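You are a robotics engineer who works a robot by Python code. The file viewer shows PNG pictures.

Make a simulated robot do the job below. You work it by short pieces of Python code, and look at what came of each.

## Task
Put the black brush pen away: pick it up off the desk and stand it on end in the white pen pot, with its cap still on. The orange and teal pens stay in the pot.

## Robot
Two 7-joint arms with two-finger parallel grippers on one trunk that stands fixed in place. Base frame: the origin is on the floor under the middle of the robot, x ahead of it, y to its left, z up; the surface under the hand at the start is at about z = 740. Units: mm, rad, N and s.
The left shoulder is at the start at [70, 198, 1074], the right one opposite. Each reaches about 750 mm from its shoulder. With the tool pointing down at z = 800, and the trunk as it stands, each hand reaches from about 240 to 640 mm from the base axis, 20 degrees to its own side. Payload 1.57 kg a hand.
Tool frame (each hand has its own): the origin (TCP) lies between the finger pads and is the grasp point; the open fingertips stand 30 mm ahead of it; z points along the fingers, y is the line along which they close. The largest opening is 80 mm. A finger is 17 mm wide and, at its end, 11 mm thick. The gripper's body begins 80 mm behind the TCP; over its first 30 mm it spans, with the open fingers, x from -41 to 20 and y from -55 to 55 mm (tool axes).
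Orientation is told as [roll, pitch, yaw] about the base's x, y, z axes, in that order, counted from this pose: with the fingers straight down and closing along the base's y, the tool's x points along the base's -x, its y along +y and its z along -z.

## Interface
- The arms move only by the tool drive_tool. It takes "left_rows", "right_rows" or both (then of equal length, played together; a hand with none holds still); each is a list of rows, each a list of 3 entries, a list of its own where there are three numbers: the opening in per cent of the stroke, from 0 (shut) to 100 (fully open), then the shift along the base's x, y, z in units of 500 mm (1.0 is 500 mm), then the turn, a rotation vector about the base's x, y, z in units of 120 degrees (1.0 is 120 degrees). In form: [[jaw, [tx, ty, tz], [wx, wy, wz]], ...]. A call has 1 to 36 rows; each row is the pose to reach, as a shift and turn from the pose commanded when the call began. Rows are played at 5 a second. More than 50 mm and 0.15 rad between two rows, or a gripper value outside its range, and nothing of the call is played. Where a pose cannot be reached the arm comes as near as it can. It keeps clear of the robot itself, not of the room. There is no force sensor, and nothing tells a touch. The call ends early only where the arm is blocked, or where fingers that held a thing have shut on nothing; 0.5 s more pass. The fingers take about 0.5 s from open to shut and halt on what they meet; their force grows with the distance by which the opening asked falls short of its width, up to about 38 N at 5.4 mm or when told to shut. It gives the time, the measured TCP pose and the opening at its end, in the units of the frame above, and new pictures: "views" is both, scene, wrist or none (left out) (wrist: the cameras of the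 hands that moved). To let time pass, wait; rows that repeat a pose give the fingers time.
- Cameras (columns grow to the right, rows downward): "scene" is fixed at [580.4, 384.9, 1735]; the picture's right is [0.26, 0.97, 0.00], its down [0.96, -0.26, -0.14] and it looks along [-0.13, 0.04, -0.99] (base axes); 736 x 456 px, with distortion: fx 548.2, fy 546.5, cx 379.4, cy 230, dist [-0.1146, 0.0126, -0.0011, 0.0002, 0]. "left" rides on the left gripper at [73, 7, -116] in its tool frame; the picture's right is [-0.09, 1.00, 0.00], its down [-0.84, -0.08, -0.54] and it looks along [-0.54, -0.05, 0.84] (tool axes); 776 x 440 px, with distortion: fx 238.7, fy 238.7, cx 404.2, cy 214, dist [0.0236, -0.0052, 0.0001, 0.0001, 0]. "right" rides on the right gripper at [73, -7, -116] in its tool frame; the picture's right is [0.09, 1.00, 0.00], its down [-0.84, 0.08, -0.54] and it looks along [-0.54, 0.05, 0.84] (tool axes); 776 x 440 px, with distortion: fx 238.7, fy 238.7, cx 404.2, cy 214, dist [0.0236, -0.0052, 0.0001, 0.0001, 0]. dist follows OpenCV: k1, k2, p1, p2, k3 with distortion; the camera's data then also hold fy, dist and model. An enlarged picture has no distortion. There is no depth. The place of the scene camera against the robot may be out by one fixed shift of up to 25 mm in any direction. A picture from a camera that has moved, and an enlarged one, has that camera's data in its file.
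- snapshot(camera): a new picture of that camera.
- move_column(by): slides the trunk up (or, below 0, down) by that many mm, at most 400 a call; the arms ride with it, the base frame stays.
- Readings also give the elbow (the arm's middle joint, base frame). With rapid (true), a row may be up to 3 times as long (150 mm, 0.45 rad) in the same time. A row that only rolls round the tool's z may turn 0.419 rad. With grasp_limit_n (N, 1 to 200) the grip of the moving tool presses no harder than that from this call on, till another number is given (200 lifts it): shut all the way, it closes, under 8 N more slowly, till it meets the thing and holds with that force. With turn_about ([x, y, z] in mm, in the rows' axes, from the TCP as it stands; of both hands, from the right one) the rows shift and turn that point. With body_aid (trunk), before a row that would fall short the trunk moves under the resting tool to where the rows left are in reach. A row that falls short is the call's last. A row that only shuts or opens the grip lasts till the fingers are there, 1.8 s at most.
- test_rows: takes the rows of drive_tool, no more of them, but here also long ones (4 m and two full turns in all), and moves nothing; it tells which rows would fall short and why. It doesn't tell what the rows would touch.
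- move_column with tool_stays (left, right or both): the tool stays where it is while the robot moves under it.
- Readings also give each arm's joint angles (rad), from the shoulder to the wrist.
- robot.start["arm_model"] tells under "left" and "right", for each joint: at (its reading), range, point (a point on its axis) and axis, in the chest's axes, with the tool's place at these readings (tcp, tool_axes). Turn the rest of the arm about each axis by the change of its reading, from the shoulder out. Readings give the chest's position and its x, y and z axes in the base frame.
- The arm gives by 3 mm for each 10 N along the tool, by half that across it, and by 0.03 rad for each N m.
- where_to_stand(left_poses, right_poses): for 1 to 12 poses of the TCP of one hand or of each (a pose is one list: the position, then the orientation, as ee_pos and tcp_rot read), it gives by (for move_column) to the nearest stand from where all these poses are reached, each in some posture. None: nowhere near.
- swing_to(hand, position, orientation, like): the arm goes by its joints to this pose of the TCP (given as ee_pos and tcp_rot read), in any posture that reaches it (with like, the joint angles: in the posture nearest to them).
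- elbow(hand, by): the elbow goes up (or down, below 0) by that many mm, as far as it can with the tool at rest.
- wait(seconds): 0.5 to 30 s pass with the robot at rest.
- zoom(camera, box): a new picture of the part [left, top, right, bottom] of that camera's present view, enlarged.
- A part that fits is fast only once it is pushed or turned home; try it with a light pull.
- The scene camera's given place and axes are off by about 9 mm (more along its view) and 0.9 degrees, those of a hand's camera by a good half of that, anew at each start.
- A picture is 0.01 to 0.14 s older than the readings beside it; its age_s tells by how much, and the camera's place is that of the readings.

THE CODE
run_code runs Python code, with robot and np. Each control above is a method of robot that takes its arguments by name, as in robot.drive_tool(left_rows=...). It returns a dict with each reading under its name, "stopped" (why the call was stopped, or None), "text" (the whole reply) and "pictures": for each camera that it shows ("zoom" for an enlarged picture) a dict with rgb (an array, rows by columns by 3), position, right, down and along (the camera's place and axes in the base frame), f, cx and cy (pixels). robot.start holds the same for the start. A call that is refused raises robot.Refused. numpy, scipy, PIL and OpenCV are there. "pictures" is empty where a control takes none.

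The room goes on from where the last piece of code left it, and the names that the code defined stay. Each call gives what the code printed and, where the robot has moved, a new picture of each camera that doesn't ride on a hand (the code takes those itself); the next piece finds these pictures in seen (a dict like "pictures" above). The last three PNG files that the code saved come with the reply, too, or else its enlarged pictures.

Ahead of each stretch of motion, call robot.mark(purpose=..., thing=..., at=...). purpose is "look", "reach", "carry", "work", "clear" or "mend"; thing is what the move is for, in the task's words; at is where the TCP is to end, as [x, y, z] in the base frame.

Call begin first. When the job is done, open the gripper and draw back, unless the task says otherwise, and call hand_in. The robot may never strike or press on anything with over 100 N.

Request:
begin()

```text
The code runs in /workdir/runs/start0.
time: 0.0
left_ee_pos: [345.8, 417.2, 1028.2]
left_tcp_rot: [-0.002, 0.001, 0.0]
left_width: 80.2
left_joint angles: [1.691, -0.262, 1.161, 1.559, -1.693, -2.011, -1.349]
left_elbow: [315.3, 159.2, 1115.0]
right_ee_pos: [382.4, 77.6, 1082.5]
right_tcp_rot: [-0.001, -0.001, -0.002]
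right_width: 80.1
right_joint angles: [2.143, 0.037, -1.609, 1.063, -1.054, 1.824, -2.059]
right_elbow: [280.5, -179.9, 1209.3]
trunk travel left (down, up): [-648.0, 292.0]
chest position: [2.9, 1.4, 1073.3]
chest axes: [[1.0, 0.0004, -0.0028], [-0.0004, 1.0, -0.001], [0.0028, 0.001, 1.0]]
at 0 s; pictures: scene
```

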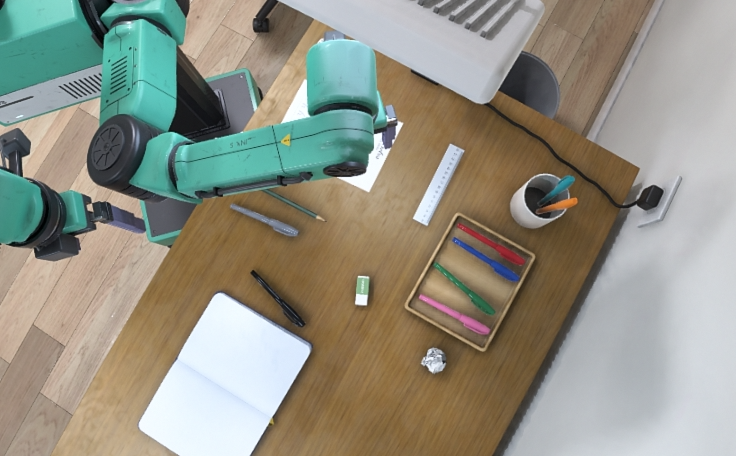

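```python
from PIL import Image
print(robot.start.keys())
print(robot.start['arm_model'])
print(robot.start['text'])
p=robot.start['pictures']['scene']
print({k:v for k,v in p.items() if k!='rgb'})
z1=robot.zoom(camera='scene',box=[230,250,330,345])
z2=robot.zoom(camera='scene',box=[490,155,600,245])
for n,z in (('z1',z1),('z2',z2)):
    q=z['pictures']['zoom']; print({k:v for k,v in q.items() if k!='rgb'}, q['rgb'].shape)
    Image.fromarray(q['rgb']).save(n+'.png')
l=robot.snapshot(camera='left'); r=robot.snapshot(camera='right')
L0=l['pictures']['left'];R0=r['pictures']['right']
print({k:v for k,v in L0.items() if k!='rgb'});print({k:v for k,v in R0.items() if k!='rgb'})
Image.fromarray(np.vstack([L0['rgb'],R0['rgb']])).save('lr.png')
```

```text
dict_keys(['stopped', 'text', 'time', 'left_ee_pos', 'left_tcp_rot', 'left_width', 'left_joint angles', 'left_elbow', 'right_ee_pos', 'right_tcp_rot', 'right_width', 'right_joint angles', 'right_elbow', 'trunk travel left (down, up)', 'chest position', 'chest axes', 'pictures', 'arm_model'])
{'left': {'at': [1.69122, -0.26197, 1.16012, 1.55858, -1.69245, -2.01097, -1.34862], 'range': [[-1.15192, 2.96706], [-0.40143, 2.56563], [-2.56563, 2.56563], [0.03491, 2.51327], [-2.86234, 2.86234], [-2.00713, 2.00713], [-3.00197, 3.00197]], 'point': [[67.0, 132.5, 0.6], [67.0, 197.3, 0.7], [138.8, 177.9, 9.6], [311.7, 157.2, 42.1], [356.3, 230.1, 84.3], [338.7, 413.8, 167.1], [339.0, 413.9, 112.1]], 'axis': [[0.0, -1.0, -0.001], [-0.123, -0.001, 0.9924], [-0.9586, 0.2591, -0.1185], [-0.2154, -0.3866, 0.8968], [-0.1982, -0.8819, -0.4277], [0.9753, -0.2209, 0.0036], [-0.0039, -0.001, 1.0]], 'slides': [False, False, False, False, False, False, False], 'tcp': [339.6, 414.1, -42.9], 'tool_axes': [[-1.0, 0.0006, -0.0039], [0.0006, 1.0, 0.001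], [0.0039, 0.001, -1.0]]}, 'right': {'at': [2.14344, 0.0363, -1.60902, 1.06308, -1.05418, 1.82439, -2.05879], 'range': [[-1.15192, 2.96706], [-0.40143, 2.56563], [-2.56563, 2.56563], [0.03491, 2.51327], [-2.86234, 2.86234], [-2.00713, 2.00713], [-3.00197, 3.00197]], 'point': [[67.0, -134.6, 0.4], [67.0, -199.4, 0.3], [129.8, -202.2, 41.1], [277.9, -180.9, 135.8], [338.8, -117.3, 172.4], [375.8, 75.4, 221.6], [376.1, 75.5, 166.6]], 'axis': [[0.0, -1.0, -0.001], [0.5442, 0.0008, -0.839], [0.8384, -0.0368, 0.5438], [-0.5426, 0.0373, 0.8392], [0.4523, 0.8548, 0.2545], [-0.8834, 0.4686, -0.0035], [0.0049, 0.0017, -1.0]], 'slides': [False, False, False, False, False, False, False], 'tcp': [376.9, 75.7, 11.6], 'tool_axes': [[-1.0, -0.0004, -0.0049], [-0.0004, 1.0, 0.0017], [0.0049, 0.0017, -1.0]]}}
time: 0.0
left_ee_pos: [345.8, 417.2, 1028.2]
left_tcp_rot: [-0.002, 0.001, 0.0]
left_width: 80.2
left_joint angles: [1.691, -0.262, 1.161, 1.559, -1.693, -2.011, -1.349]
left_elbow: [315.3, 159.2, 1115.0]
right_ee_pos: [382.4, 77.6, 1082.5]
right_tcp_rot: [-0.001, -0.001, -0.002]
right_width: 80.1
right_joint angles: [2.143, 0.037, -1.609, 1.063, -1.054, 1.824, -2.059]
right_elbow: [280.5, -179.9, 1209.3]
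trunk travel left (down, up): [-648.0, 292.0]
chest position: [2.9, 1.4, 1073.3]
chest axes: [[1.0, 0.0004, -0.0028], [-0.0004, 1.0, -0.001], [0.0028, 0.001, 1.0]]
{'position': array([ 580.4,  384.9, 1735. ]), 'right': array([0.258 , 0.9661, 0.    ]), 'down': array([ 0.9568, -0.2555, -0.139 ]), 'along': array([-0.1343,  0.0359, -0.9903]), 'f': 548.2, 'cx': 379.4, 'cy': 230.0, 'fy': 546.5, 'dist': array([-0.1146,  0.0126, -0.0011,  0.0002,  0.    ]), 'model': 'radial', 'age_s': 0.121}
{'position': array([ 580.4,  384.9, 1735. ]), 'right': array([0.258 , 0.9661, 0.    ]), 'down': array([ 0.9568, -0.2555, -0.139 ]), 'along': array([-0.1343,  0.0359, -0.9903]), 'f': 2568.8, 'cx': 839.0, 'cy': -94.4, 'age_s': 0.121} (454, 736, 3)
{'position': array([ 580.4,  384.9, 1735. ]), 'right': array([0.258 , 0.9661, 0.    ]), 'down': array([ 0.9568, -0.2555, -0.139 ]), 'along': array([-0.1343,  0.0359, -0.9903]), 'f': 2702.2, 'cx': -461.2, 'cy': 378.2, 'age_s': 0.121} (454, 736, 3)
{'position': array([ 273.5,  424. , 1143.9]), 'right': array([ 9.270e-02,  9.957e-01, -2.000e-04]), 'down': array([ 0.8381, -0.078 ,  0.5399]), 'along': array([ 0.5376, -0.0502, -0.8417]), 'f': 238.7, 'cx': 404.2, 'cy': 214.0, 'fy': 238.7, 'dist': array([ 0.0236, -0.0052,  0.0001,  0.0001,  0.    ]), 'model': 'radial', 'age_s': 0.116}
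{'position': array([ 310.6,   73.6, 1198. ]), 'right': array([-9.230e-02,  9.958e-01, -7.000e-04]), 'down': array([0.8374, 0.078 , 0.541 ]), 'along': array([ 0.5388,  0.0493, -0.8411]), 'f': 238.7, 'cx': 404.2, 'cy': 214.0, 'fy': 238.7, 'dist': array([ 0.0236, -0.0052,  0.0001,  0.0001,  0.    ]), 'model': 'radial', 'age_s': 0.1}
at 0 s; pictures: z1.png, z2.png, lr.png
```

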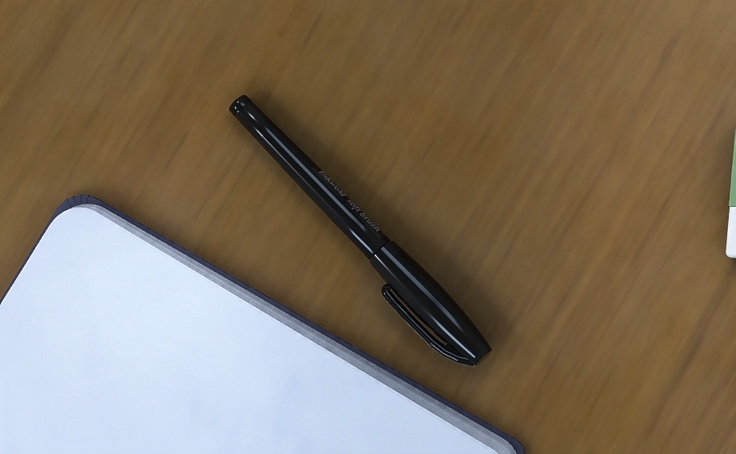

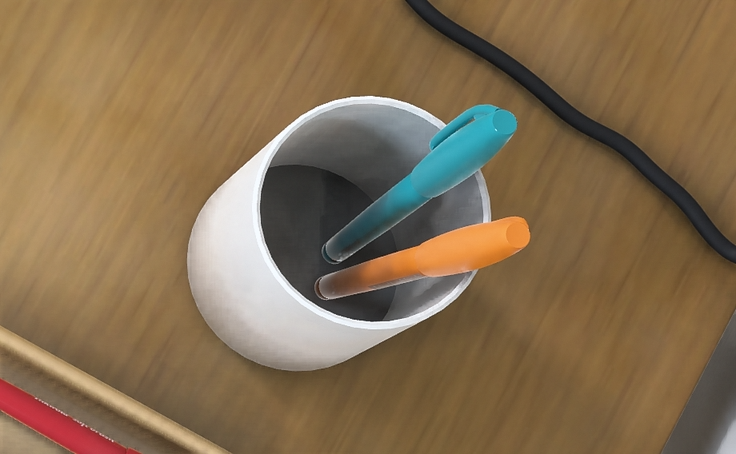

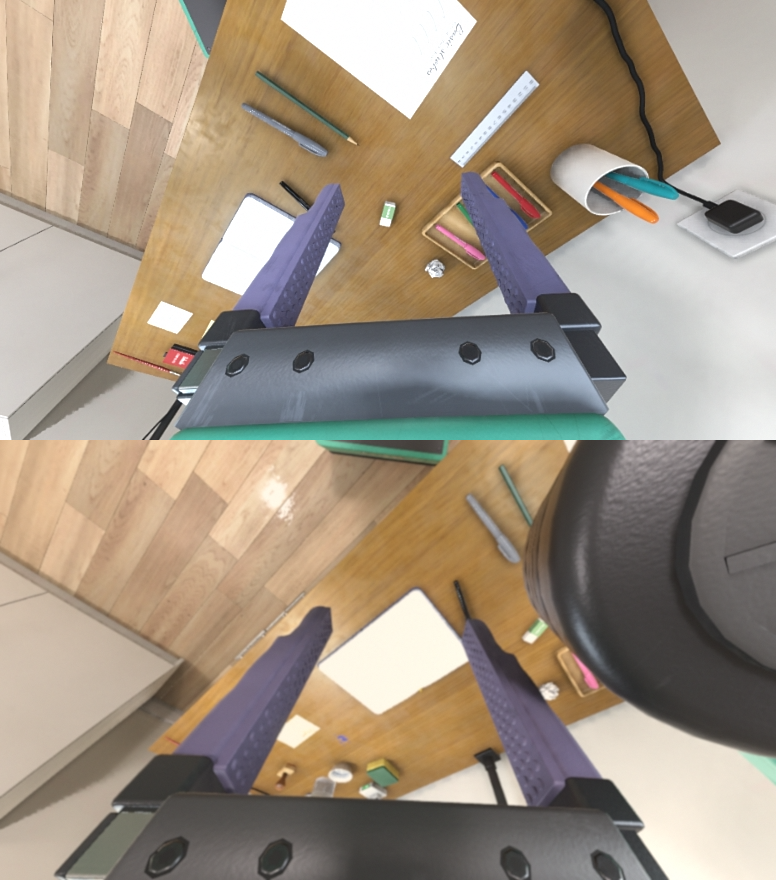

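```python
import cv2
from scipy.spatial.transform import Rotation as Rot
def ray(c,u,v):
    if 'dist' in c:
        K=np.array([[c['f'],0,c['cx']],[0,c.get('fy',c['f']),c['cy']],[0,0,1]])
        x,y=cv2.undistortPoints(np.array([[[u,v]]],float),K,np.array(c['dist']))[0,0]
    else: x=(u-c['cx'])/c['f'];y=(v-c['cy'])/c['f']
    d=x*c['right']+y*c['down']+c['along']; return np.array(c['position']),d/np.linalg.norm(d)
def onz(c,u,v,z):
    o,d=ray(c,u,v); return o+d*(z-o[2])/d[2]
def tri(*obs):
    A=np.zeros((3,3));b=np.zeros(3);rs=[ray(*o) for o in obs]
    for o,d in rs:
        M=np.eye(3)-np.outer(d,d);A+=M;b+=M@o
    p=np.linalg.solve(A,b); return p,[np.linalg.norm(np.cross(p-o,d)) for o,d in rs]
def proj(c,P):
    q=np.array(P)-c['position'];x=q@c['right']/(q@c['along']);y=q@c['down']/(q@c['along'])
    if 'dist' in c:
        k1,k2,p1,p2,k3=c['dist'];r=x*x+y*y;s=1+k1*r+k2*r*r
        x,y=x*s+2*p1*x*y+p2*(r+2*x*x),y*s+p1*(r+2*y*y)+2*p2*x*y
    return np.array([c['f']*x+c['cx'],c.get('fy',c['f'])*y+c['cy']])
np.set_printoptions(precision=3,suppress=True)
Z1=z1['pictures']['zoom'];Z2=z2['pictures']['zoom'];S0=p
print('pen',onz(Z1,238,102,746),onz(Z1,482,357,746))
print('pot rim',onz(Z2,374,212,835), 'base',onz(Z2,292,265,740))
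ZL=robot.zoom(camera='left',box=[535,125,705,240])['pictures']['zoom'];Image.fromarray(ZL['rgb']).save('a.png')
ZL2=robot.zoom(camera='left',box=[220,60,480,240])['pictures']['zoom'];Image.fromarray(ZL2['rgb']).save('b.png')
ZS=robot.zoom(camera='scene',box=[200,130,490,340])['pictures']['zoom'];Image.fromarray(ZS['rgb']).save('c.png')
```

```text
pen [460.339 177.734 746.   ] [578.428 245.27  746.   ]
pot rim [476.438 705.955 835.   ] base [476.837 704.167 740.   ]
at 0 s; pictures: a.png, b.png, c.png
```

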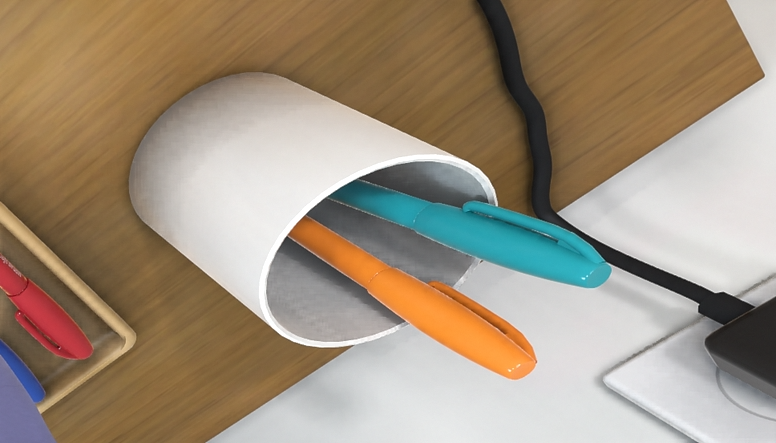

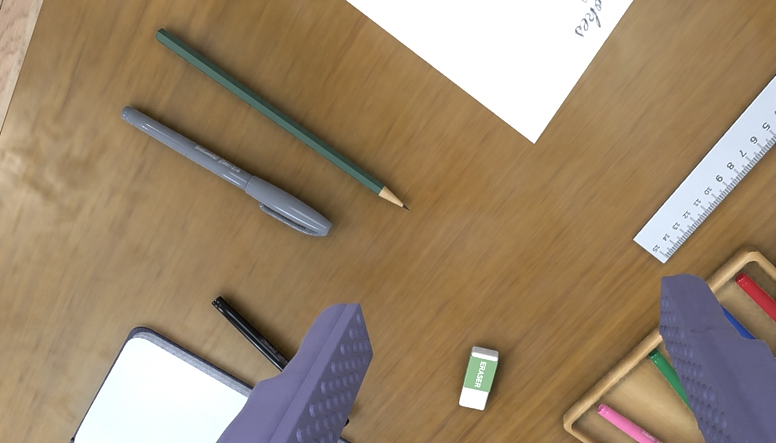

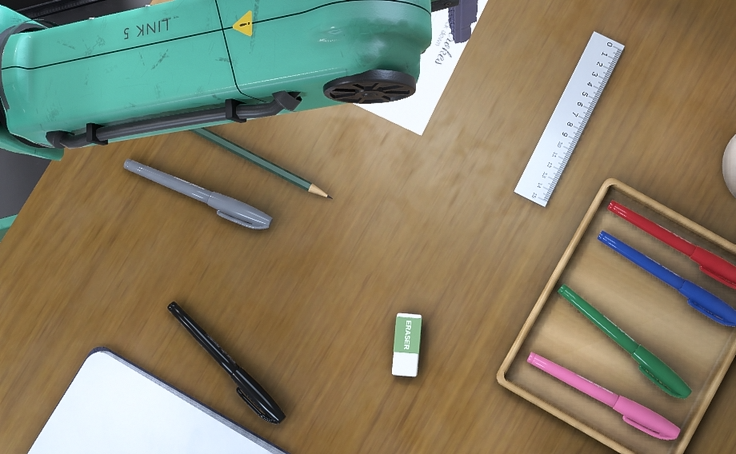

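```python
pairs={'pencil':((332,198),(409,209)),'paper':((421,135),(535,143)),'rul1':((514,191),(633,239)),'rul2':((545,207),(664,263)),'blk':((171,305),(216,301)),'grey':((126,164),(125,113)),'pink':((530,358),(602,410))}
for k,(a,b) in pairs.items():
    print(k,tri((ZS,*a),(ZL2,*b)),onz(ZS,*a,742),onz(ZL2,*b,742))
print('teal',tri((Z2,505,122),(ZL,598,275)));print('orange',tri((Z2,518,234),(ZL,521,369)))
rimS=[(360,97),(300,118),(270,155),(255,215),(272,272),(320,315),(375,328),(430,313),(470,279),(491,210),(420,110)]
rimL=[(430,155),(370,169),(320,196),(280,238),(260,290),(275,330),(320,347),(380,337),(497,205),(475,168)]
def circ(P):
    A=np.c_[2*P[:,:2],np.ones(len(P))];s=np.linalg.lstsq(A,(P[:,:2]**2).sum(1),rcond=None)[0];r=np.sqrt(s[2]+s[0]**2+s[1]**2)
    return s[:2],r,np.std(np.linalg.norm(P[:,:2]-s[:2],axis=1))
for z in (820,830,835,840,850):
    print(z,circ(np.array([onz(Z2,*a,z) for a in rimS])),circ(np.array([onz(ZL,*a,z) for a in rimL])))
ZR=robot.zoom(camera='right',box=[400,10,570,200])['pictures']['zoom'];Image.fromarray(ZR['rgb']).save('a.png')
```

```text
pencil (array([398.477, 329.323, 701.351]), [np.float64(0.6214695201041277), np.float64(0.6214695201039753)]) [405.841 332.071 742.   ] [386.828 337.477 742.   ]
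paper (array([361.796, 424.535, 692.668]), [np.float64(2.1913294323195593), np.float64(2.1913294323194368)]) [371.998 420.576 742.   ] [352.294 426.423 742.   ]
rul1 (array([435.23 , 492.32 , 707.498]), [np.float64(3.1439636515048544), np.float64(3.1439636515048526)]) [440.52  485.682 742.   ] [422.221 489.829 742.   ]
rul2 (array([456.278, 515.562, 709.355]), [np.float64(3.7342093615913208), np.float64(3.734209361591513)]) [460.914 507.816 742.   ] [442.156 512.157 742.   ]
blk (array([454.484, 167.945, 714.821]), [np.float64(3.6597010284097427), np.float64(3.659701028409678)]) [459.987 176.693 742.   ] [441.385 180.991 742.   ]
grey (array([317.766, 155.43 , 708.499]), [np.float64(5.6779767494706075), np.float64(5.6779767494706395)]) [330.757 166.661 742.   ] [310.715 171.847 742.   ]
pink (array([582.218, 464.781, 722.825]), [np.float64(2.701939627841663), np.float64(2.70193962784161)]) [582.281 460.611 742.   ] [568.208 465.514 742.   ]
teal (array([457.956, 750.112, 867.853]), [np.float64(6.533405619917042), np.float64(6.533405619916952)])
orange (array([495.408, 742.731, 867.532]), [np.float64(6.045330739848645), np.float64(6.04533073984851)])
820 (array([474.511, 710.613]), np.float64(40.50778982772027), np.float64(0.41467257352389675)) (array([470.401, 724.193]), np.float64(41.944313485442486), np.float64(0.20338960684096244))
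830 (array([475.668, 707.054]), np.float64(40.06508174215804), np.float64(0.4101406328296415)) (array([464.322, 714.925]), np.float64(40.6493362243941), np.float64(0.19711021175478483))
835 (array([476.247, 705.274]), np.float64(39.843727699387784), np.float64(0.40787466248252313)) (array([461.283, 710.291]), np.float64(40.00184759385938), np.float64(0.19397051421170586))
840 (array([476.826, 703.494]), np.float64(39.62237365661709), np.float64(0.4056086921353992)) (array([458.243, 705.657]), np.float64(39.35435896334135), np.float64(0.19083081666861185))
850 (array([477.983, 699.934]), np.float64(39.17966557106398), np.float64(0.40107675144114274)) (array([452.164, 696.389]), np.float64(38.05938170229909), np.float64(0.184551421582453))
at 0 s; pictures: a.png
```

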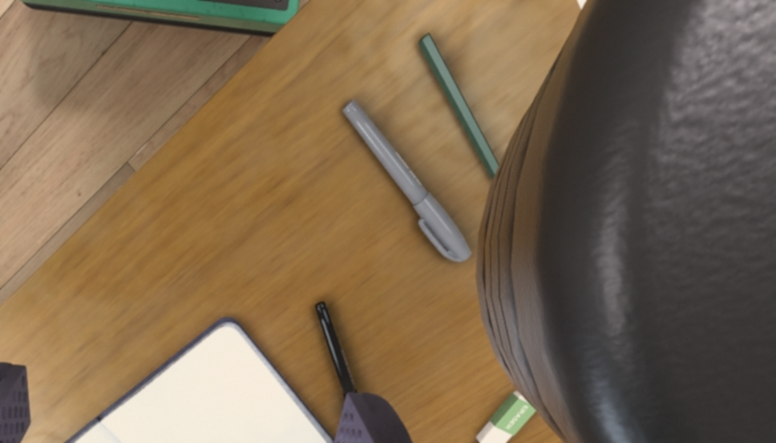

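```python
for k,(a,b) in {'blk':((320,305),(216,301)),'grey':((349,105),(125,113)),'pencilend':((425,37),(160,34)),'greycap':((463,256),(328,229))}.items():
    print(k,tri((ZR,*a),(ZL2,*b)),onz(ZR,*a,745),onz(ZL2,*b,745))
# layout
for k,a in {'nb corner':(219,292),'nb corner2':(312,346),'desk corner':(639,168),'desk edge':(493,455),'white thing':(485,103),'socket':(660,200),'wall':(590,140)}.items():
    print(k,onz(S0,*a,740))
for k,a in {'desk corner':(720,144),'desk':(655,10),'desk3':(500,284)}.items(): print(k,onz(L0,*a,740))
Image.fromarray(robot.zoom(camera='scene',box=[260,0,736,290])['pictures']['zoom']['rgb']).save('a.png')
```

```text
blk (array([435.343, 182.697, 744.786]), [np.float64(4.590143399223631), np.float64(4.5901433992233756)]) [430.611 181.545 745.   ] [440.132 182.805 745.   ]
grey (array([303.739, 173.758, 746.541]), [np.float64(6.621887375768579), np.float64(6.621887375768586)]) [297.14  173.147 745.   ] [310.437 173.729 745.   ]
pencilend (array([264.4  , 213.012, 746.82 ]), [np.float64(7.08073719747466), np.float64(7.080737197474706)]) [257.125 212.792 745.   ] [271.39  213.278 745.   ]
greycap (array([387.807, 281.366, 750.394]), [np.float64(4.883313454801822), np.float64(4.883313454801802)]) [383.814 282.527 745.   ] [394.467 279.814 745.   ]
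nb corner [480.785 108.499 740.   ]
nb corner2 [617.879 249.853 740.   ]
desk corner [457.798 932.391 740.   ]
desk edge [888.845 511.35  740.   ]
white thing [259.787 679.753 740.   ]
socket [527.809 952.608 740.   ]
wall [381.028 855.575 740.   ]
desk corner [442.681 933.291 740.   ]
desk [252.835 747.539 740.   ]
desk3 [756.864 615.474 740.   ]
at 0 s; pictures: a.png
```

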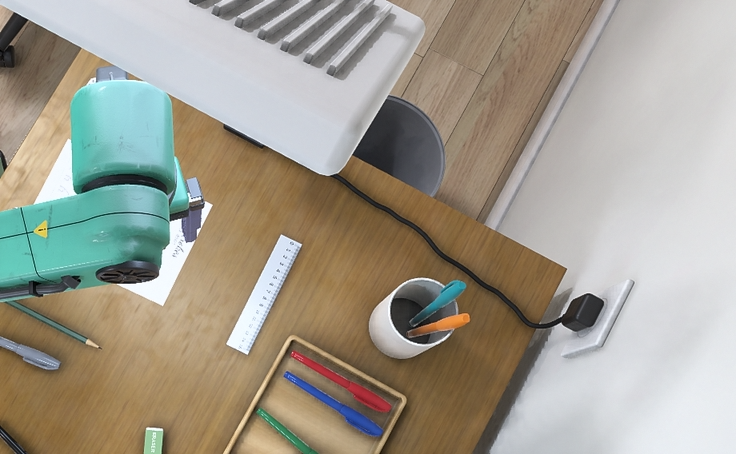

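```python
ZW=robot.zoom(camera='scene',box=[260,0,570,140])['pictures']['zoom'];Image.fromarray(ZW['rgb']).save('a.png')
Image.fromarray(robot.zoom(camera='left',box=[400,0,776,220])['pictures']['zoom']['rgb']).save('b.png')
Image.fromarray(robot.zoom(camera='left',box=[400,220,776,440])['pictures']['zoom']['rgb']).save('c.png')
for z in (900,1000,1100,1150,1200,1300,1400):
    print(z,[ (onz(S0,*a,z)[:2]+[-20,5]).round() for a in ((485,103),(543,8),(280,0))],proj(L0,onz(S0,485,103,z)+[-20,5,0]))
```

```text
900 [array([291., 637.]), array([153., 784.]), array([ 27., 360.])] [660.576  54.375]
1000 [array([324., 608.]), array([202., 736.]), array([ 91., 363.])] [735.351 125.685]
1100 [array([356., 578.]), array([250., 689.]), array([155., 367.])] [921.486 320.882]
1150 [array([372., 563.]), array([275., 666.]), array([187., 369.])] [381.541 202.71 ]
1200 [array([388., 548.]), array([299., 642.]), array([219., 371.])] [-4771542.752 -4134750.132]
1300 [array([420., 519.]), array([348., 595.]), array([282., 374.])] [367.34  145.448]
1400 [array([452., 489.]), array([397., 548.]), array([346., 378.])] [ 251.799 -316.307]
at 0 s; pictures: a.png, b.png, c.png
```

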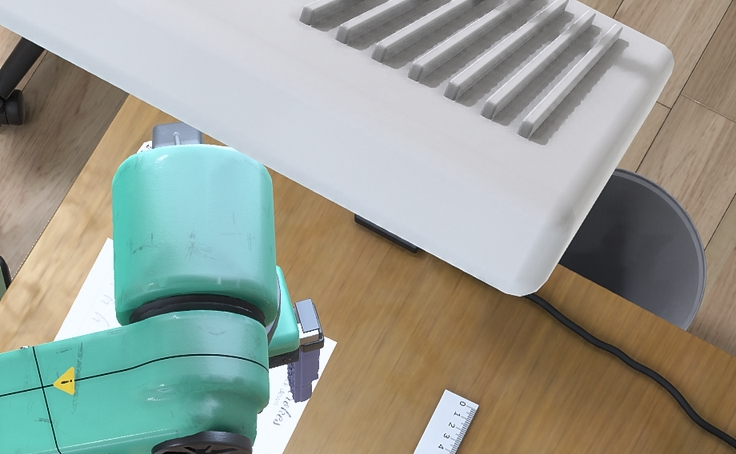

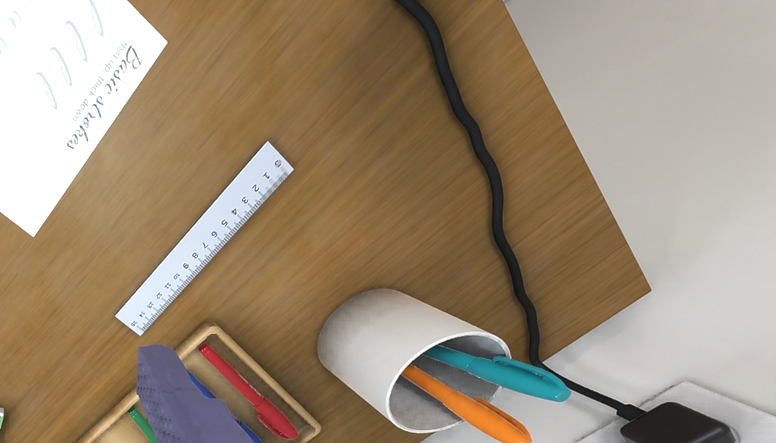

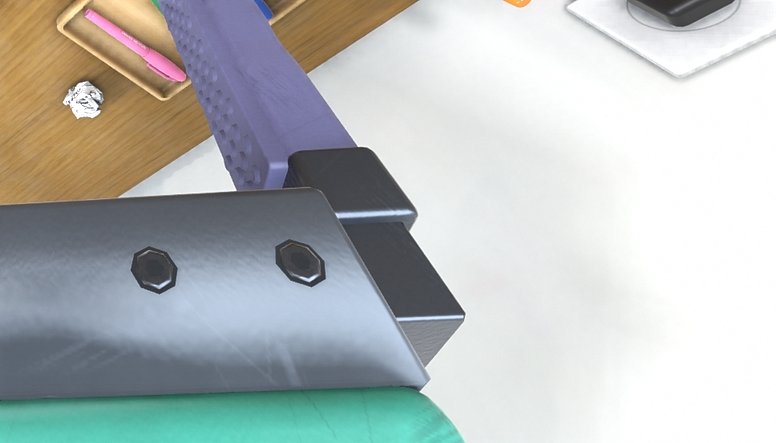

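```python
def zoom(cam,box,fn=None):
    q=robot.zoom(camera=cam,box=[int(b) for b in box])['pictures']['zoom']
    if fn: Image.fromarray(q['rgb']).save(fn)
    return q
ZC=zoom('scene',[262,280,332,345],'a.png')
F0a=zoom('left',[290,170,380,240],'b.png');F0b=zoom('left',[430,160,520,230],'c.png')
tiles0=[zoom('left',[x,y,x+194,y+110]) for x in (180,330,480) for y in (0,90,180)]
R_def=np.diag([-1.,1,-1])
def Rtool(rpy): return Rot.from_euler('xyz',rpy).as_matrix()@R_def
def ori(yaw,pitch): return Rot.from_euler('xyz',[0,np.radians(pitch),np.radians(yaw)])
def rows_from(p0,r0,poses):
    return [[float(j),((np.array(p)-p0)/500).tolist(),((r*r0.inv()).as_rotvec()/np.radians(120)).tolist()] for j,p,r in poses]
p0=np.array(robot.start['left_ee_pos']);r0=Rot.from_euler('xyz',robot.start['left_tcp_rot'])
print(ori(30,12).apply([0,0,-1]),ori(53,-78).apply([0,0,-1]))
for al in (0,12,20):
    poses=[(45,[535,238,840],ori(30,al)),(45,[530,235,773],ori(30,al)),(15,[530,235,860],ori(30,al)),(15,[490,450,960],ori(42,al-45)),(15,[440,672,970],ori(53,al-90)),(15,[440,672,855],ori(53,al-90))]
    t=robot.test_rows(left_rows=rows_from(p0,r0,poses));print(al,t)
```

```text
[-0.18  -0.104 -0.978] [ 0.589  0.781 -0.208]
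0 {'stopped': None, 'text': "left hand would fall short: row 1, 2, 3, 4 (row 1: the arm would meet the robot's body; short by 150.0 mm and 0.244 rad; another posture of the arm reaches the last pose; with body_aid the robot looks for a place from which the rows are in reach)", 'left hand would fall short': "row 1, 2, 3, 4 (row 1: the arm would meet the robot's body; short by 150.0 mm and 0.244 rad; another posture of the arm reaches the last pose; with body_aid the robot looks for a place from which the rows are in reach)", 'pictures': {}}
12 {'stopped': None, 'text': 'left hand would fall short: row 1, 2, 3, 4, 5, 6 (row 1: the arm would meet the other arm; short by 106.0 mm and 0.175 rad; another posture of the arm reaches the last pose; with body_aid the robot looks for a place from which the rows are in reach)', 'left hand would fall short': 'row 1, 2, 3, 4, 5, 6 (row 1: the arm would meet the other arm; short by 106.0 mm and 0.175 rad; another posture of the arm reaches the last pose; with body_aid the robot looks for a place from which the rows are in reach)', 'pictures': {}}
20 {'stopped': None, 'text': 'left hand would fall short: row 4 (row 4: the arm would meet the other arm; short by 240.0 mm and 0.82 rad; another posture of the arm reaches the last pose; with body_aid the robot looks for a place from which the rows are in reach)', 'left hand would fall short': 'row 4 (row 4: the arm would meet the other arm; short by 240.0 mm and 0.82 rad; another posture of the arm reaches the last pose; with body_aid the robot looks for a place from which the rows are in reach)', 'pictures': {}}
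at 0 s; pictures: scene, a.png, b.png, c.png
```

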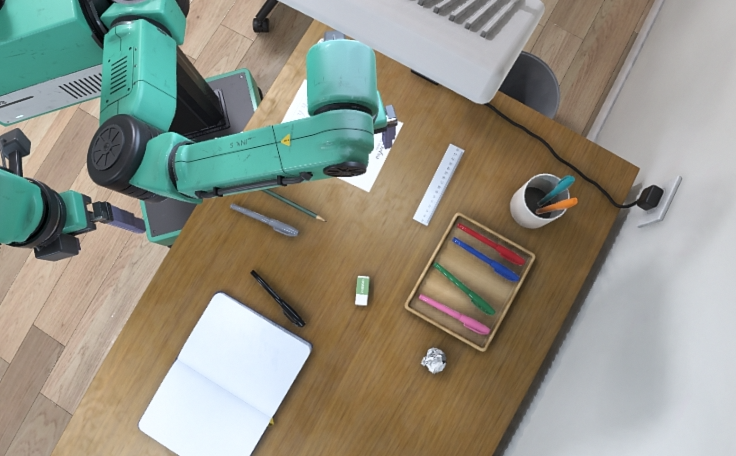

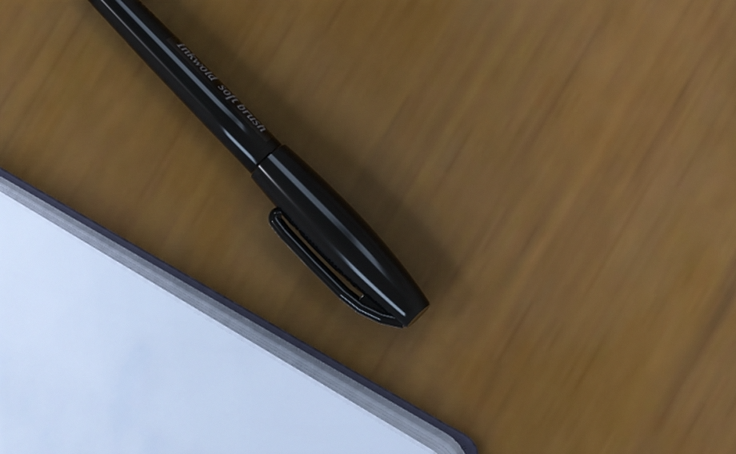

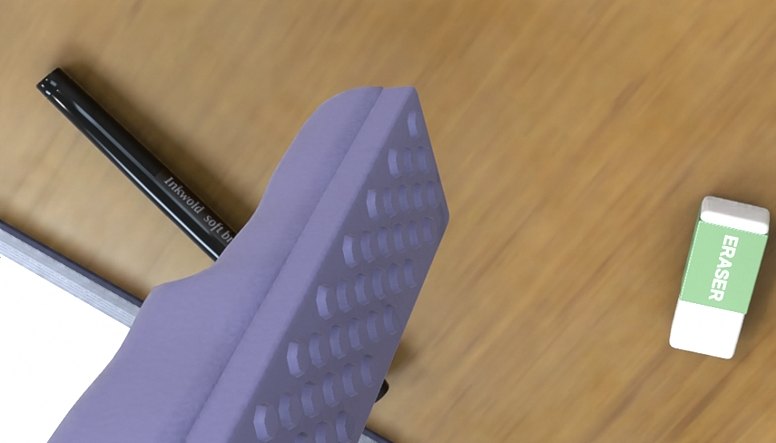

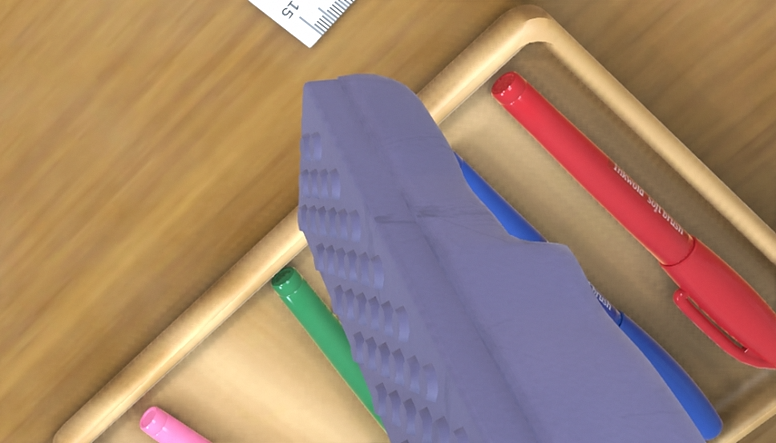

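```python
from scipy.optimize import least_squares
AM=robot.start['arm_model']
CP=np.array(robot.start['chest position']);CA=np.array(robot.start['chest axes']).T
def fk(q,side='left',dz=0):
    m=AM[side];R=np.eye(3);t=np.zeros(3);pts=[]
    for i in range(7):
        a=np.array(m['axis'][i]);a/=np.linalg.norm(a);p=np.array(m['point'][i])
        pts.append(R@p+t)
        Ri=Rot.from_rotvec(a*(q[i]-m['at'][i])).as_matrix()
        t=R@(p-Ri@p)+t;R=R@Ri
    P=R@np.array(m['tcp'])+t;T=R@np.array(m['tool_axes']).T
    o=CP+[0,0,dz]
    return CA@P+o,CA@T,np.array(pts)@CA.T+o
rng=np.array(AM['left']['range'])
def ik(p,r,q0,q2=None,dz=0,side='left',w=0.5):
    T=r.as_matrix()@R_def
    def f(q):
        P,Tq,_=fk(q,side,dz)
        e=np.r_[P-p,300*Rot.from_matrix(Tq@T.T).as_rotvec(),w*(q-q0)]
        return e if q2 is None else np.r_[e,200*(q[1]-q2)]
    s=least_squares(f,np.clip(q0,rng[:,0]+1e-3,rng[:,1]-1e-3),bounds=(rng[:,0],rng[:,1]))
    return s.x,np.linalg.norm(s.fun[:6])
q0=np.array(AM['left']['at'])
print(fk(q0)[2]); print(fk(np.array(AM['right']['at']),'right')[2])
for nm,p_,r_ in (('pre',[535,238,840],ori(30,10)),('grasp',[530,235,773],ori(30,10)),('over',[440,672,970],ori(53,-80)),('in',[440,672,855],ori(53,-80))):
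    print(nm)
    for q2 in (-0.3,-0.1,0.1,0.3,0.5,0.7,0.9):
        q,e=ik(np.array(p_),r_,np.array([1.2,q2,0,1,0,-1,0.]),q2)
        print('  ',q,round(e,1),fk(q)[2][3].round(),fk(q)[2][5].round())
```

```text
[[  69.849  133.927 1073.58 ]
 [  69.823  198.728 1073.615]
 [ 141.656  179.365 1082.333]
 [ 314.655  158.767 1114.37 ]
 [ 359.344  231.727 1156.372]
 [ 341.902  415.503 1239.038]
 [ 342.048  415.548 1184.037]]
[[  69.955 -133.173 1073.647]
 [  69.981 -197.973 1073.612]
 [ 132.896 -200.707 1114.239]
 [ 281.253 -179.253 1208.503]
 [ 342.23  -115.592 1244.869]
 [ 379.29    77.172 1293.772]
 [ 379.436   77.217 1238.771]]
pre
   [ 1.199 -0.3    0.727  0.826 -0.755 -1.966  0.26 ] 0.0 [ 305.  143. 1004.] [ 567.  256. 1047.]
   [ 1.154 -0.133  0.357  0.73  -0.32  -2.007  0.41 ] 14.6 [308. 175. 997.] [ 582.  261. 1042.]
   [ 1.135  0.093 -0.211  0.728  0.351 -2.007  0.633] 26.1 [307. 216. 993.] [ 595.  260. 1038.]
   [ 1.076  0.338 -0.602  1.025  0.867 -2.007  0.88 ] 16.1 [293. 267. 979.] [ 582.  255. 1040.]
   [ 1.074  0.5   -0.756  1.22   1.099 -1.982  1.014] 0.0 [280. 302. 983.] [ 567.  256. 1047.]
   [ 1.51   0.695 -1.536  1.259  1.682 -1.632  1.091] 1.3 [ 279.  338. 1062.] [ 565.  257. 1047.]
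   [ 1.515  0.81  -1.545  1.429  1.682 -1.586  1.144] 20.4 [ 262.  361. 1064.] [ 543.  264. 1048.]
grasp
   [ 1.08  -0.3    0.737  0.802 -0.727 -1.829  0.271] 0.0 [295. 143. 977.] [562. 253. 980.]
   [ 0.903 -0.1    0.174  0.931 -0.123 -1.975  0.468] 0.0 [282. 179. 941.] [562. 253. 980.]
   [ 0.844  0.1   -0.171  1.041  0.315 -2.007  0.664] 0.0 [274. 219. 929.] [562. 253. 980.]
   [ 0.859  0.3   -0.465  1.128  0.695 -1.959  0.841] 0.0 [270. 261. 934.] [562. 253. 980.]
   [ 0.968  0.5   -0.812  1.19   1.066 -1.829  0.985] 0.0 [269. 301. 960.] [562. 253. 980.]
   [ 1.379  0.687 -1.556  1.256  1.617 -1.498  1.082] 3.2 [ 277.  336. 1034.] [558. 254. 980.]
   [ 1.38   0.802 -1.563  1.425  1.605 -1.456  1.137] 22.3 [ 260.  359. 1037.] [536. 262. 984.]
over
   [ 1.305 -0.15   1.398  1.741 -0.258 -0.679 -1.076] 25.5 [ 313.  189. 1012.] [ 320.  479. 1004.]
   [ 1.304 -0.066  1.396  1.67  -0.239 -0.715 -1.079] 5.8 [ 313.  210. 1012.] [ 317.  500. 1006.]
   [ 0.719  0.1    0.937  1.645 -0.248 -0.741 -0.306] 0.0 [244. 246. 899.] [ 316.  507. 1006.]
   [ 0.403  0.3    0.716  1.646 -0.245 -0.754  0.157] 0.0 [181. 290. 867.] [ 316.  507. 1006.]
   [ 0.169  0.5    0.582  1.648 -0.237 -0.764  0.52 ] 0.0 [128. 332. 869.] [ 315.  507. 1006.]
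   [-0.041  0.7    0.499  1.65  -0.227 -0.772  0.845] 0.0 [ 87. 370. 890.] [ 316.  507. 1006.]
   [-0.262  0.9    0.465  1.653 -0.215 -0.777  1.153] 0.0 [ 56. 402. 927.] [ 316.  507. 1007.]
in
   [ 0.948 -0.141  1.403  1.641  0.098 -0.535 -1.078] 26.7 [277. 191. 931.] [316. 478. 892.]
   [ 0.943 -0.058  1.399  1.559  0.12  -0.551 -1.079] 7.1 [276. 212. 930.] [316. 499. 892.]
   [ 0.446  0.1    0.918  1.448 -0.22  -0.399 -0.079] 0.0 [191. 246. 859.] [316. 507. 891.]
   [ 0.167  0.3    0.664  1.385 -0.521 -0.383  0.655] 0.0 [130. 289. 847.] [315. 507. 891.]
   [-0.024  0.5    0.493  1.36  -0.657 -0.436  1.136] 0.0 [ 89. 330. 860.] [316. 507. 892.]
   [-0.177  0.7    0.352  1.354 -0.688 -0.514  1.483] 0.0 [ 63. 367. 887.] [316. 507. 892.]
   [-0.31   0.9    0.231  1.358 -0.665 -0.596  1.761] 0.0 [ 50. 398. 922.] [316. 507. 892.]
at 0 s; pictures: none, as the robot has not moved
```

```python
from scipy.spatial.transform import Slerp
from math import comb
def bez(P,s):
    n=len(P)-1;return sum(comb(n,i)*s**i*(1-s)**(n-i)*np.array(P[i],float) for i in range(n+1))
def ease(t): return 0.5*(1-np.cos(np.pi*t))*0.7+0.3*t
def path(P,ra,rb,ja,jb,n):
    sl=Slerp([0,1],Rot.concatenate([ra,rb]));out=[]
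    for i in range(1,n+1):
        s=min(1,ease(i/n));out.append((ja+(jb-ja)*s,bez(P,s),sl(s)))
    return out
def sim(poses,q,show=3):
    for i,(j,p_,r_) in enumerate(poses):
        q,e=ik(np.array(p_),r_,q)
        if i%show==show-1 or i==len(poses)-1: print('   ',np.round(p_),q.round(2),round(e,1),fk(q)[2][3].round())
    return q
for al in (0,8,15):
  for zt in (815,835):
    for mid in ([440,400,850],[400,420,800],[500,400,900]):
        ps=path([p0,mid,[530,235,zt]],r0,ori(30,al),100,40,12)
        t=robot.test_rows(left_rows=rows_from(p0,r0,ps));print(al,zt,mid,t['text'][:170])
sim(path([p0,[440,400,850],[530,235,815]],r0,ori(30,8),100,40,12),q0,2)
```

```text
0 815 [440, 400, 850] every row is in reach
0 815 [400, 420, 800] left hand would fall short: row 8, 9, 10, 11, 12 (row 8: the arm would meet the robot's body; short by 19.0 mm and 0.035 rad; another posture of the arm reaches the last 
0 815 [500, 400, 900] left hand would fall short: row 9, 10, 11, 12 (row 9: the arm would meet the other arm; short by 33.0 mm and 0.052 rad; another posture of the arm reaches the last pose; 
0 835 [440, 400, 850] left hand would fall short: row 7, 8, 9, 10, 11, 12 (row 7: the arm would meet the robot's body; short by 37.0 mm and 0.052 rad; another posture of the arm reaches the la
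0 835 [400, 420, 800] left hand would fall short: row 8, 9, 10, 11, 12 (row 8: the arm would meet the robot's body; short by 34.0 mm and 0.052 rad; another posture of the arm reaches the last 
0 835 [500, 400, 900] left hand would fall short: row 9, 10, 11, 12 (row 9: the arm would meet the other arm; short by 32.0 mm and 0.052 rad; another posture of the arm reaches the last pose; 
8 815 [440, 400, 850] every row is in reach
8 815 [400, 420, 800] every row is in reach
8 815 [500, 400, 900] every row is in reach
8 835 [440, 400, 850] left hand would fall short: row 9, 10, 11, 12 (row 9: the arm would meet the other arm; short by 22.0 mm and 0.035 rad; another posture of the arm reaches the last pose; 
8 835 [400, 420, 800] every row is in reach
8 835 [500, 400, 900] every row is in reach
15 815 [440, 400, 850] every row is in reach
15 815 [400, 420, 800] every row is in reach
15 815 [500, 400, 900] every row is in reach
15 835 [440, 400, 850] every row is in reach
15 835 [400, 420, 800] every row is in reach
15 835 [500, 400, 900] every row is in reach
    [364. 412. 995.] [ 1.63 -0.29  1.21  1.53 -1.63 -1.96 -1.22] 0.0 [ 316.  153. 1098.]
    [397. 397. 941.] [ 1.54 -0.35  1.28  1.49 -1.54 -1.87 -0.99] 0.0 [ 314.  139. 1073.]
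    [439. 363. 886.] [ 1.42 -0.4   1.29  1.37 -1.43 -1.82 -0.68] 0.0 [ 309.  126. 1046.]
    [480. 315. 845.] [ 1.22 -0.4   1.06  1.2  -1.16 -1.88 -0.3 ] 0.0 [ 300.  124. 1005.]
    [513. 266. 823.] [ 1.18 -0.4   0.95  1.02 -1.02 -1.87  0.01] 0.0 [297. 122. 997.]
    [530. 235. 815.] [ 1.2  -0.4   0.94  0.89 -0.98 -1.84  0.19] 0.0 [ 298.  122. 1002.]
at 0 s; pictures: scene
```

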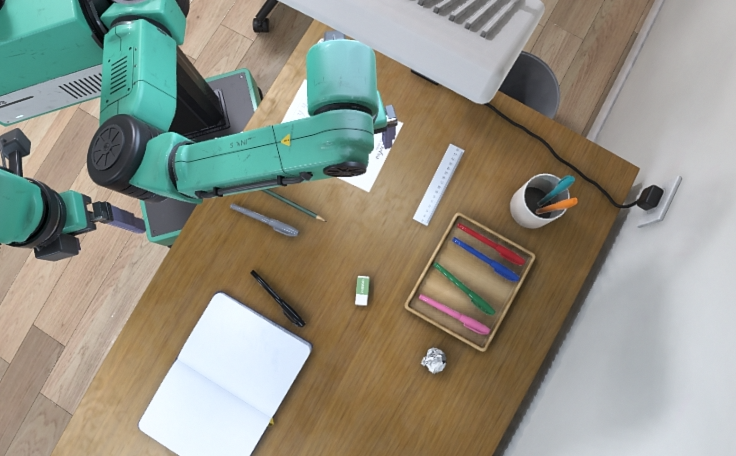

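```python
def whole(al,mid,zt=820,yawf=53,c1=[530,235,850],c2=[500,450,960]):
    g=np.array([530,235,774.]);pre=np.array([530,235,zt])
    ps=path([p0,mid,pre],r0,ori(30,al),100,40,12)
    ps+=path([pre,g],ori(30,al),ori(30,al),40,40,3)
    ps+=path([g,c1,c2,[435,670,970]],ori(30,al),ori(yawf,al-90),15,15,17)
    ps+=path([[435,670,970],[435,670,855]],ori(yawf,al-90),ori(yawf,al-90),15,15,4)
    return ps
for al in (6,10,14):
    for mid in ([440,400,850],[420,410,820]):
        for c1,c2 in (([530,235,850],[500,450,960]),([525,260,830],[470,480,880])):
            t=robot.test_rows(left_rows=rows_from(p0,r0,whole(al,mid,c1=c1,c2=c2)));print(al,mid,c1,c2,t['text'][:200])
```

```text
6 [440, 400, 850] [530, 235, 850] [500, 450, 960] every row is in reach
6 [440, 400, 850] [525, 260, 830] [470, 480, 880] every row is in reach
6 [420, 410, 820] [530, 235, 850] [500, 450, 960] every row is in reach
6 [420, 410, 820] [525, 260, 830] [470, 480, 880] every row is in reach
10 [440, 400, 850] [530, 235, 850] [500, 450, 960] every row is in reach
10 [440, 400, 850] [525, 260, 830] [470, 480, 880] every row is in reach
10 [420, 410, 820] [530, 235, 850] [500, 450, 960] every row is in reach
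10 [420, 410, 820] [525, 260, 830] [470, 480, 880] every row is in reach
14 [440, 400, 850] [530, 235, 850] [500, 450, 960] every row is in reach
14 [440, 400, 850] [525, 260, 830] [470, 480, 880] every row is in reach
14 [420, 410, 820] [530, 235, 850] [500, 450, 960] every row is in reach
14 [420, 410, 820] [525, 260, 830] [470, 480, 880] every row is in reach
at 0 s; pictures: scene
```

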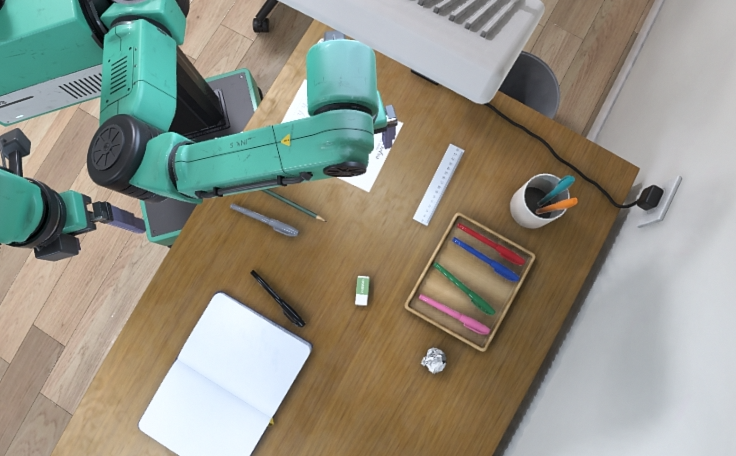

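```python
cur={'p':p0.copy(),'r':r0,'j':100}
def show(o): print({k:o[k] for k in ('stopped','time','left_ee_pos','left_tcp_rot','left_width','left_joint angles','left_elbow','chest position')})
def go(ps,**kw):
    rows=rows_from(cur['p'],cur['r'],ps)
    t=robot.test_rows(left_rows=rows)
    assert t['text'].startswith('every row'),t['text']
    o=robot.drive_tool(left_rows=rows,**kw)
    cur.update(p=np.array(ps[-1][1],float),r=ps[-1][2],j=ps[-1][0]);show(o);return o
pre=np.array([538,238,815.])
robot.mark(purpose='reach',thing='black brush pen',at=pre.tolist())
o1=go(path([p0,[440,400,850],pre],r0,ori(30,10),100,36,14),views='wrist')
L1=o1['pictures']['left'];Image.fromarray(L1['rgb']).save('a.png')
G1=zoom('left',[290,100,520,240],'b.png')
```

```text
Traceback (most recent call last):
  File "code10", line 12, in <module>
    o1=go(path([p0,[440,400,850],pre],r0,ori(30,10),100,36,14),views='wrist')
  File "code10", line 7, in go
    assert t['text'].startswith('every row'),t['text']
           ~~~~~~~~~~~~~~~~~~~~^^^^^^^^^^^^^
AssertionError: left hand would fall short: row 11, 12, 13, 14 (row 11: the arm would meet the other arm; short by 26.0 mm and 0.035 rad; another posture of the arm reaches the last pose; with body_aid the robot looks for a place from which the rows are in reach)
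at 0 s; pictures: scene
```

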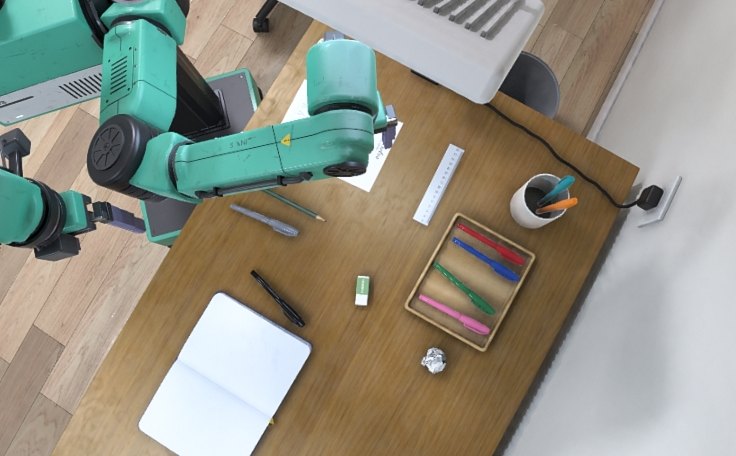

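```python
def rrows(n,m,d): return [[100,(np.array(d)*min(1,ease(min(1,(i+1)/m)))/500).tolist(),[0,0,0]] for i in range(n)]
for d in ([0,0,0],[0,-60,0],[0,-100,0]):
  for n in (12,14):
    for mid in ([440,400,850],[420,410,820],[480,330,870]):
        ps=path([p0,mid,pre],r0,ori(30,10),100,36,n)
        g=np.array([531,235,773.])
        ps+=path([pre,g],ori(30,10),ori(30,10),36,36,2)
        ps+=path([g,[530,240,850],[490,450,940],[435,670,970]],ori(30,10),ori(53,-80),15,15,17)
        ps+=path([[435,670,970],[435,670,855]],ori(53,-80),ori(53,-80),15,15,3)
        t=robot.test_rows(left_rows=rows_from(p0,r0,ps),right_rows=rrows(len(ps),7,d));print(d,n,mid,t['text'][:150])
```

```text
[0, 0, 0] 12 [440, 400, 850] every row is in reach
[0, 0, 0] 12 [420, 410, 820] every row is in reach
[0, 0, 0] 12 [480, 330, 870] left hand would fall short: row 4, 5, 6, 7, 8, 9, 10, 11, 12, 13, 14, 15, 16, 17, 18, 19, 20, 21, 22, 23, 24, 25 (row 4: the arm would meet the other 
[0, 0, 0] 14 [440, 400, 850] left hand would fall short: row 11, 12, 13, 14, 15, 16, 17, 18, 19, 20, 21, 22, 23, 24, 25, 26, 27, 28, 29, 30, 31, 32, 33, 34, 35, 36 (row 11: the ar
[0, 0, 0] 14 [420, 410, 820] every row is in reach
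[0, 0, 0] 14 [480, 330, 870] left hand would fall short: row 5, 6, 7, 8, 9, 10, 11, 12, 13, 14, 15, 16, 17, 18, 19, 20, 21, 22, 23, 24, 25, 26, 27 (row 5: the arm would meet the o
[0, -60, 0] 12 [440, 400, 850] every row is in reach
[0, -60, 0] 12 [420, 410, 820] every row is in reach
[0, -60, 0] 12 [480, 330, 870] every row is in reach
[0, -60, 0] 14 [440, 400, 850] every row is in reach
[0, -60, 0] 14 [420, 410, 820] every row is in reach
[0, -60, 0] 14 [480, 330, 870] every row is in reach
[0, -100, 0] 12 [440, 400, 850] every row is in reach
[0, -100, 0] 12 [420, 410, 820] every row is in reach
[0, -100, 0] 12 [480, 330, 870] every row is in reach
[0, -100, 0] 14 [440, 400, 850] every row is in reach
[0, -100, 0] 14 [420, 410, 820] every row is in reach
[0, -100, 0] 14 [480, 330, 870] every row is in reach
at 0 s; pictures: scene
```

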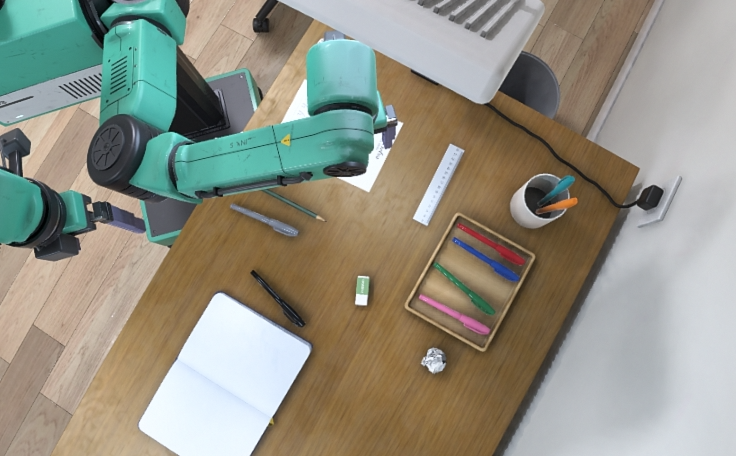

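```python
ps=path([p0,[440,390,850],pre],r0,ori(30,10),100,36,14)
lr=rows_from(p0,r0,ps);rr=rrows(14,7,[0,-75,0])
t=robot.test_rows(left_rows=lr,right_rows=rr);print(t['text']);assert t['text'].startswith('every')
robot.mark(purpose='reach',thing='black brush pen',at=pre.tolist())
o1=robot.drive_tool(left_rows=lr,right_rows=rr,views='wrist');show(o1);print(o1['right_ee_pos'])
cur.update(p=pre.copy(),r=ori(30,10),j=36)
L1=o1['pictures']['left'];R1=o1['pictures']['right'];Image.fromarray(np.vstack([L1['rgb'],R1['rgb']])).save('a.png')
G1=zoom('left',[290,100,520,240],'b.png')
```

```text
every row is in reach
{'stopped': None, 'time': 4.0, 'left_ee_pos': [535.9, 234.3, 816.3], 'left_tcp_rot': [0.003, 0.181, 0.521], 'left_width': 29.9, 'left_joint angles': [1.292, -0.377, 1.096, 0.787, -1.096, -1.808, 0.194], 'left_elbow': [305.6, 129.2, 1020.6], 'chest position': [2.7, 1.1, 1073.0]}
[380.1, 2.7, 1082.0]
at 4 s; pictures: scene, a.png, b.png
```

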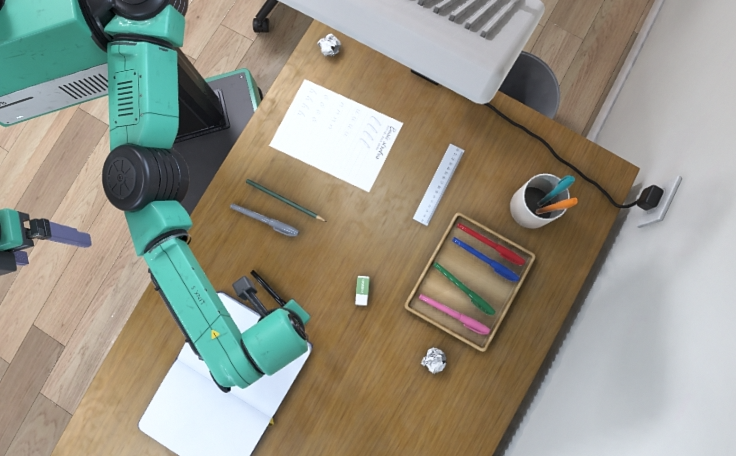

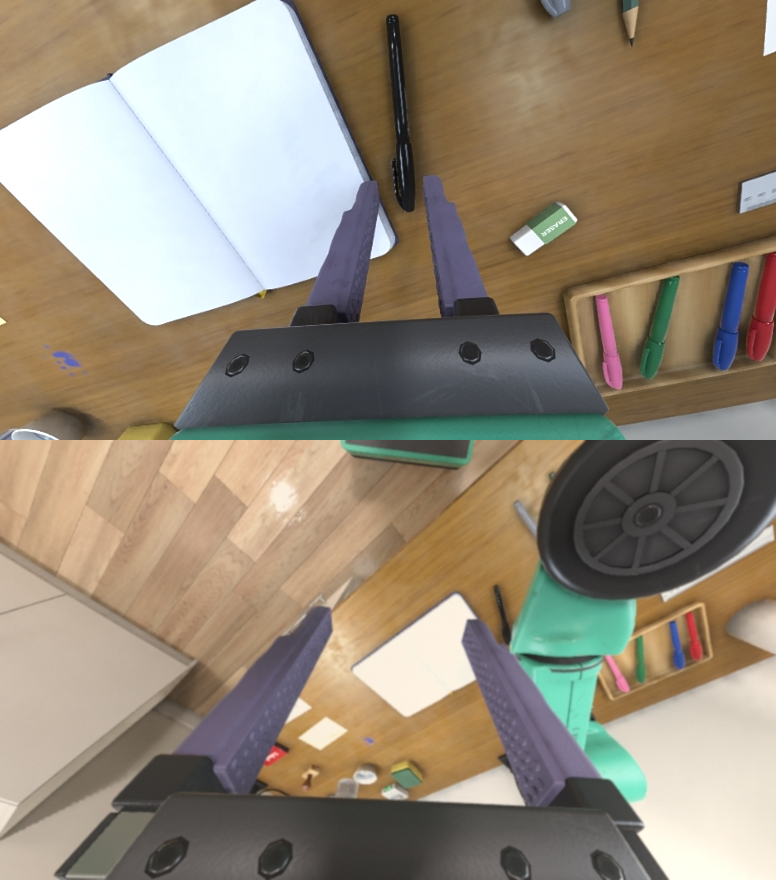

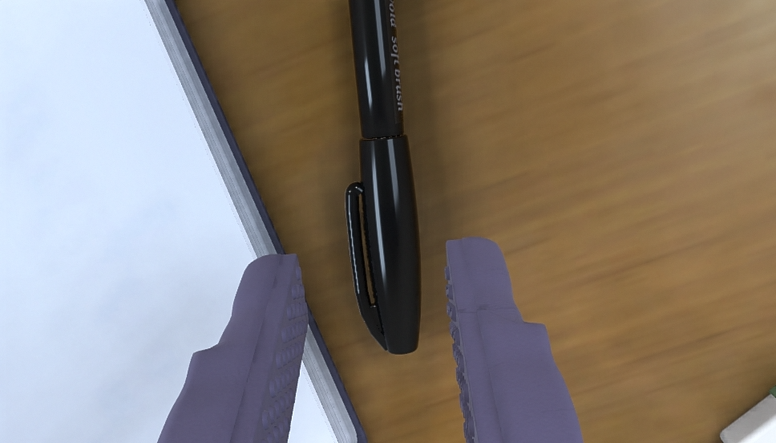

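```python
s=robot.snapshot(camera='left');print(s['text']);L1=s['pictures']['left'];print(L1['position'],o1['pictures']['left']['position'],G1['position'])
G2=zoom('left',[340,155,470,230],'a.png')
G3=zoom('left',[370,0,776,260],'b.png')
G4=zoom('left',[230,0,570,260],'c.png')
tiles1=[zoom('left',[x,y,x+260,y+147]) for x in (260,400,516) for y in (0,130,260)]
```

```text
taken
[488.  215.1 942.4] [488.  215.1 942.4] [488.  215.1 942.4]
at 4 s; pictures: a.png, b.png, c.png
```

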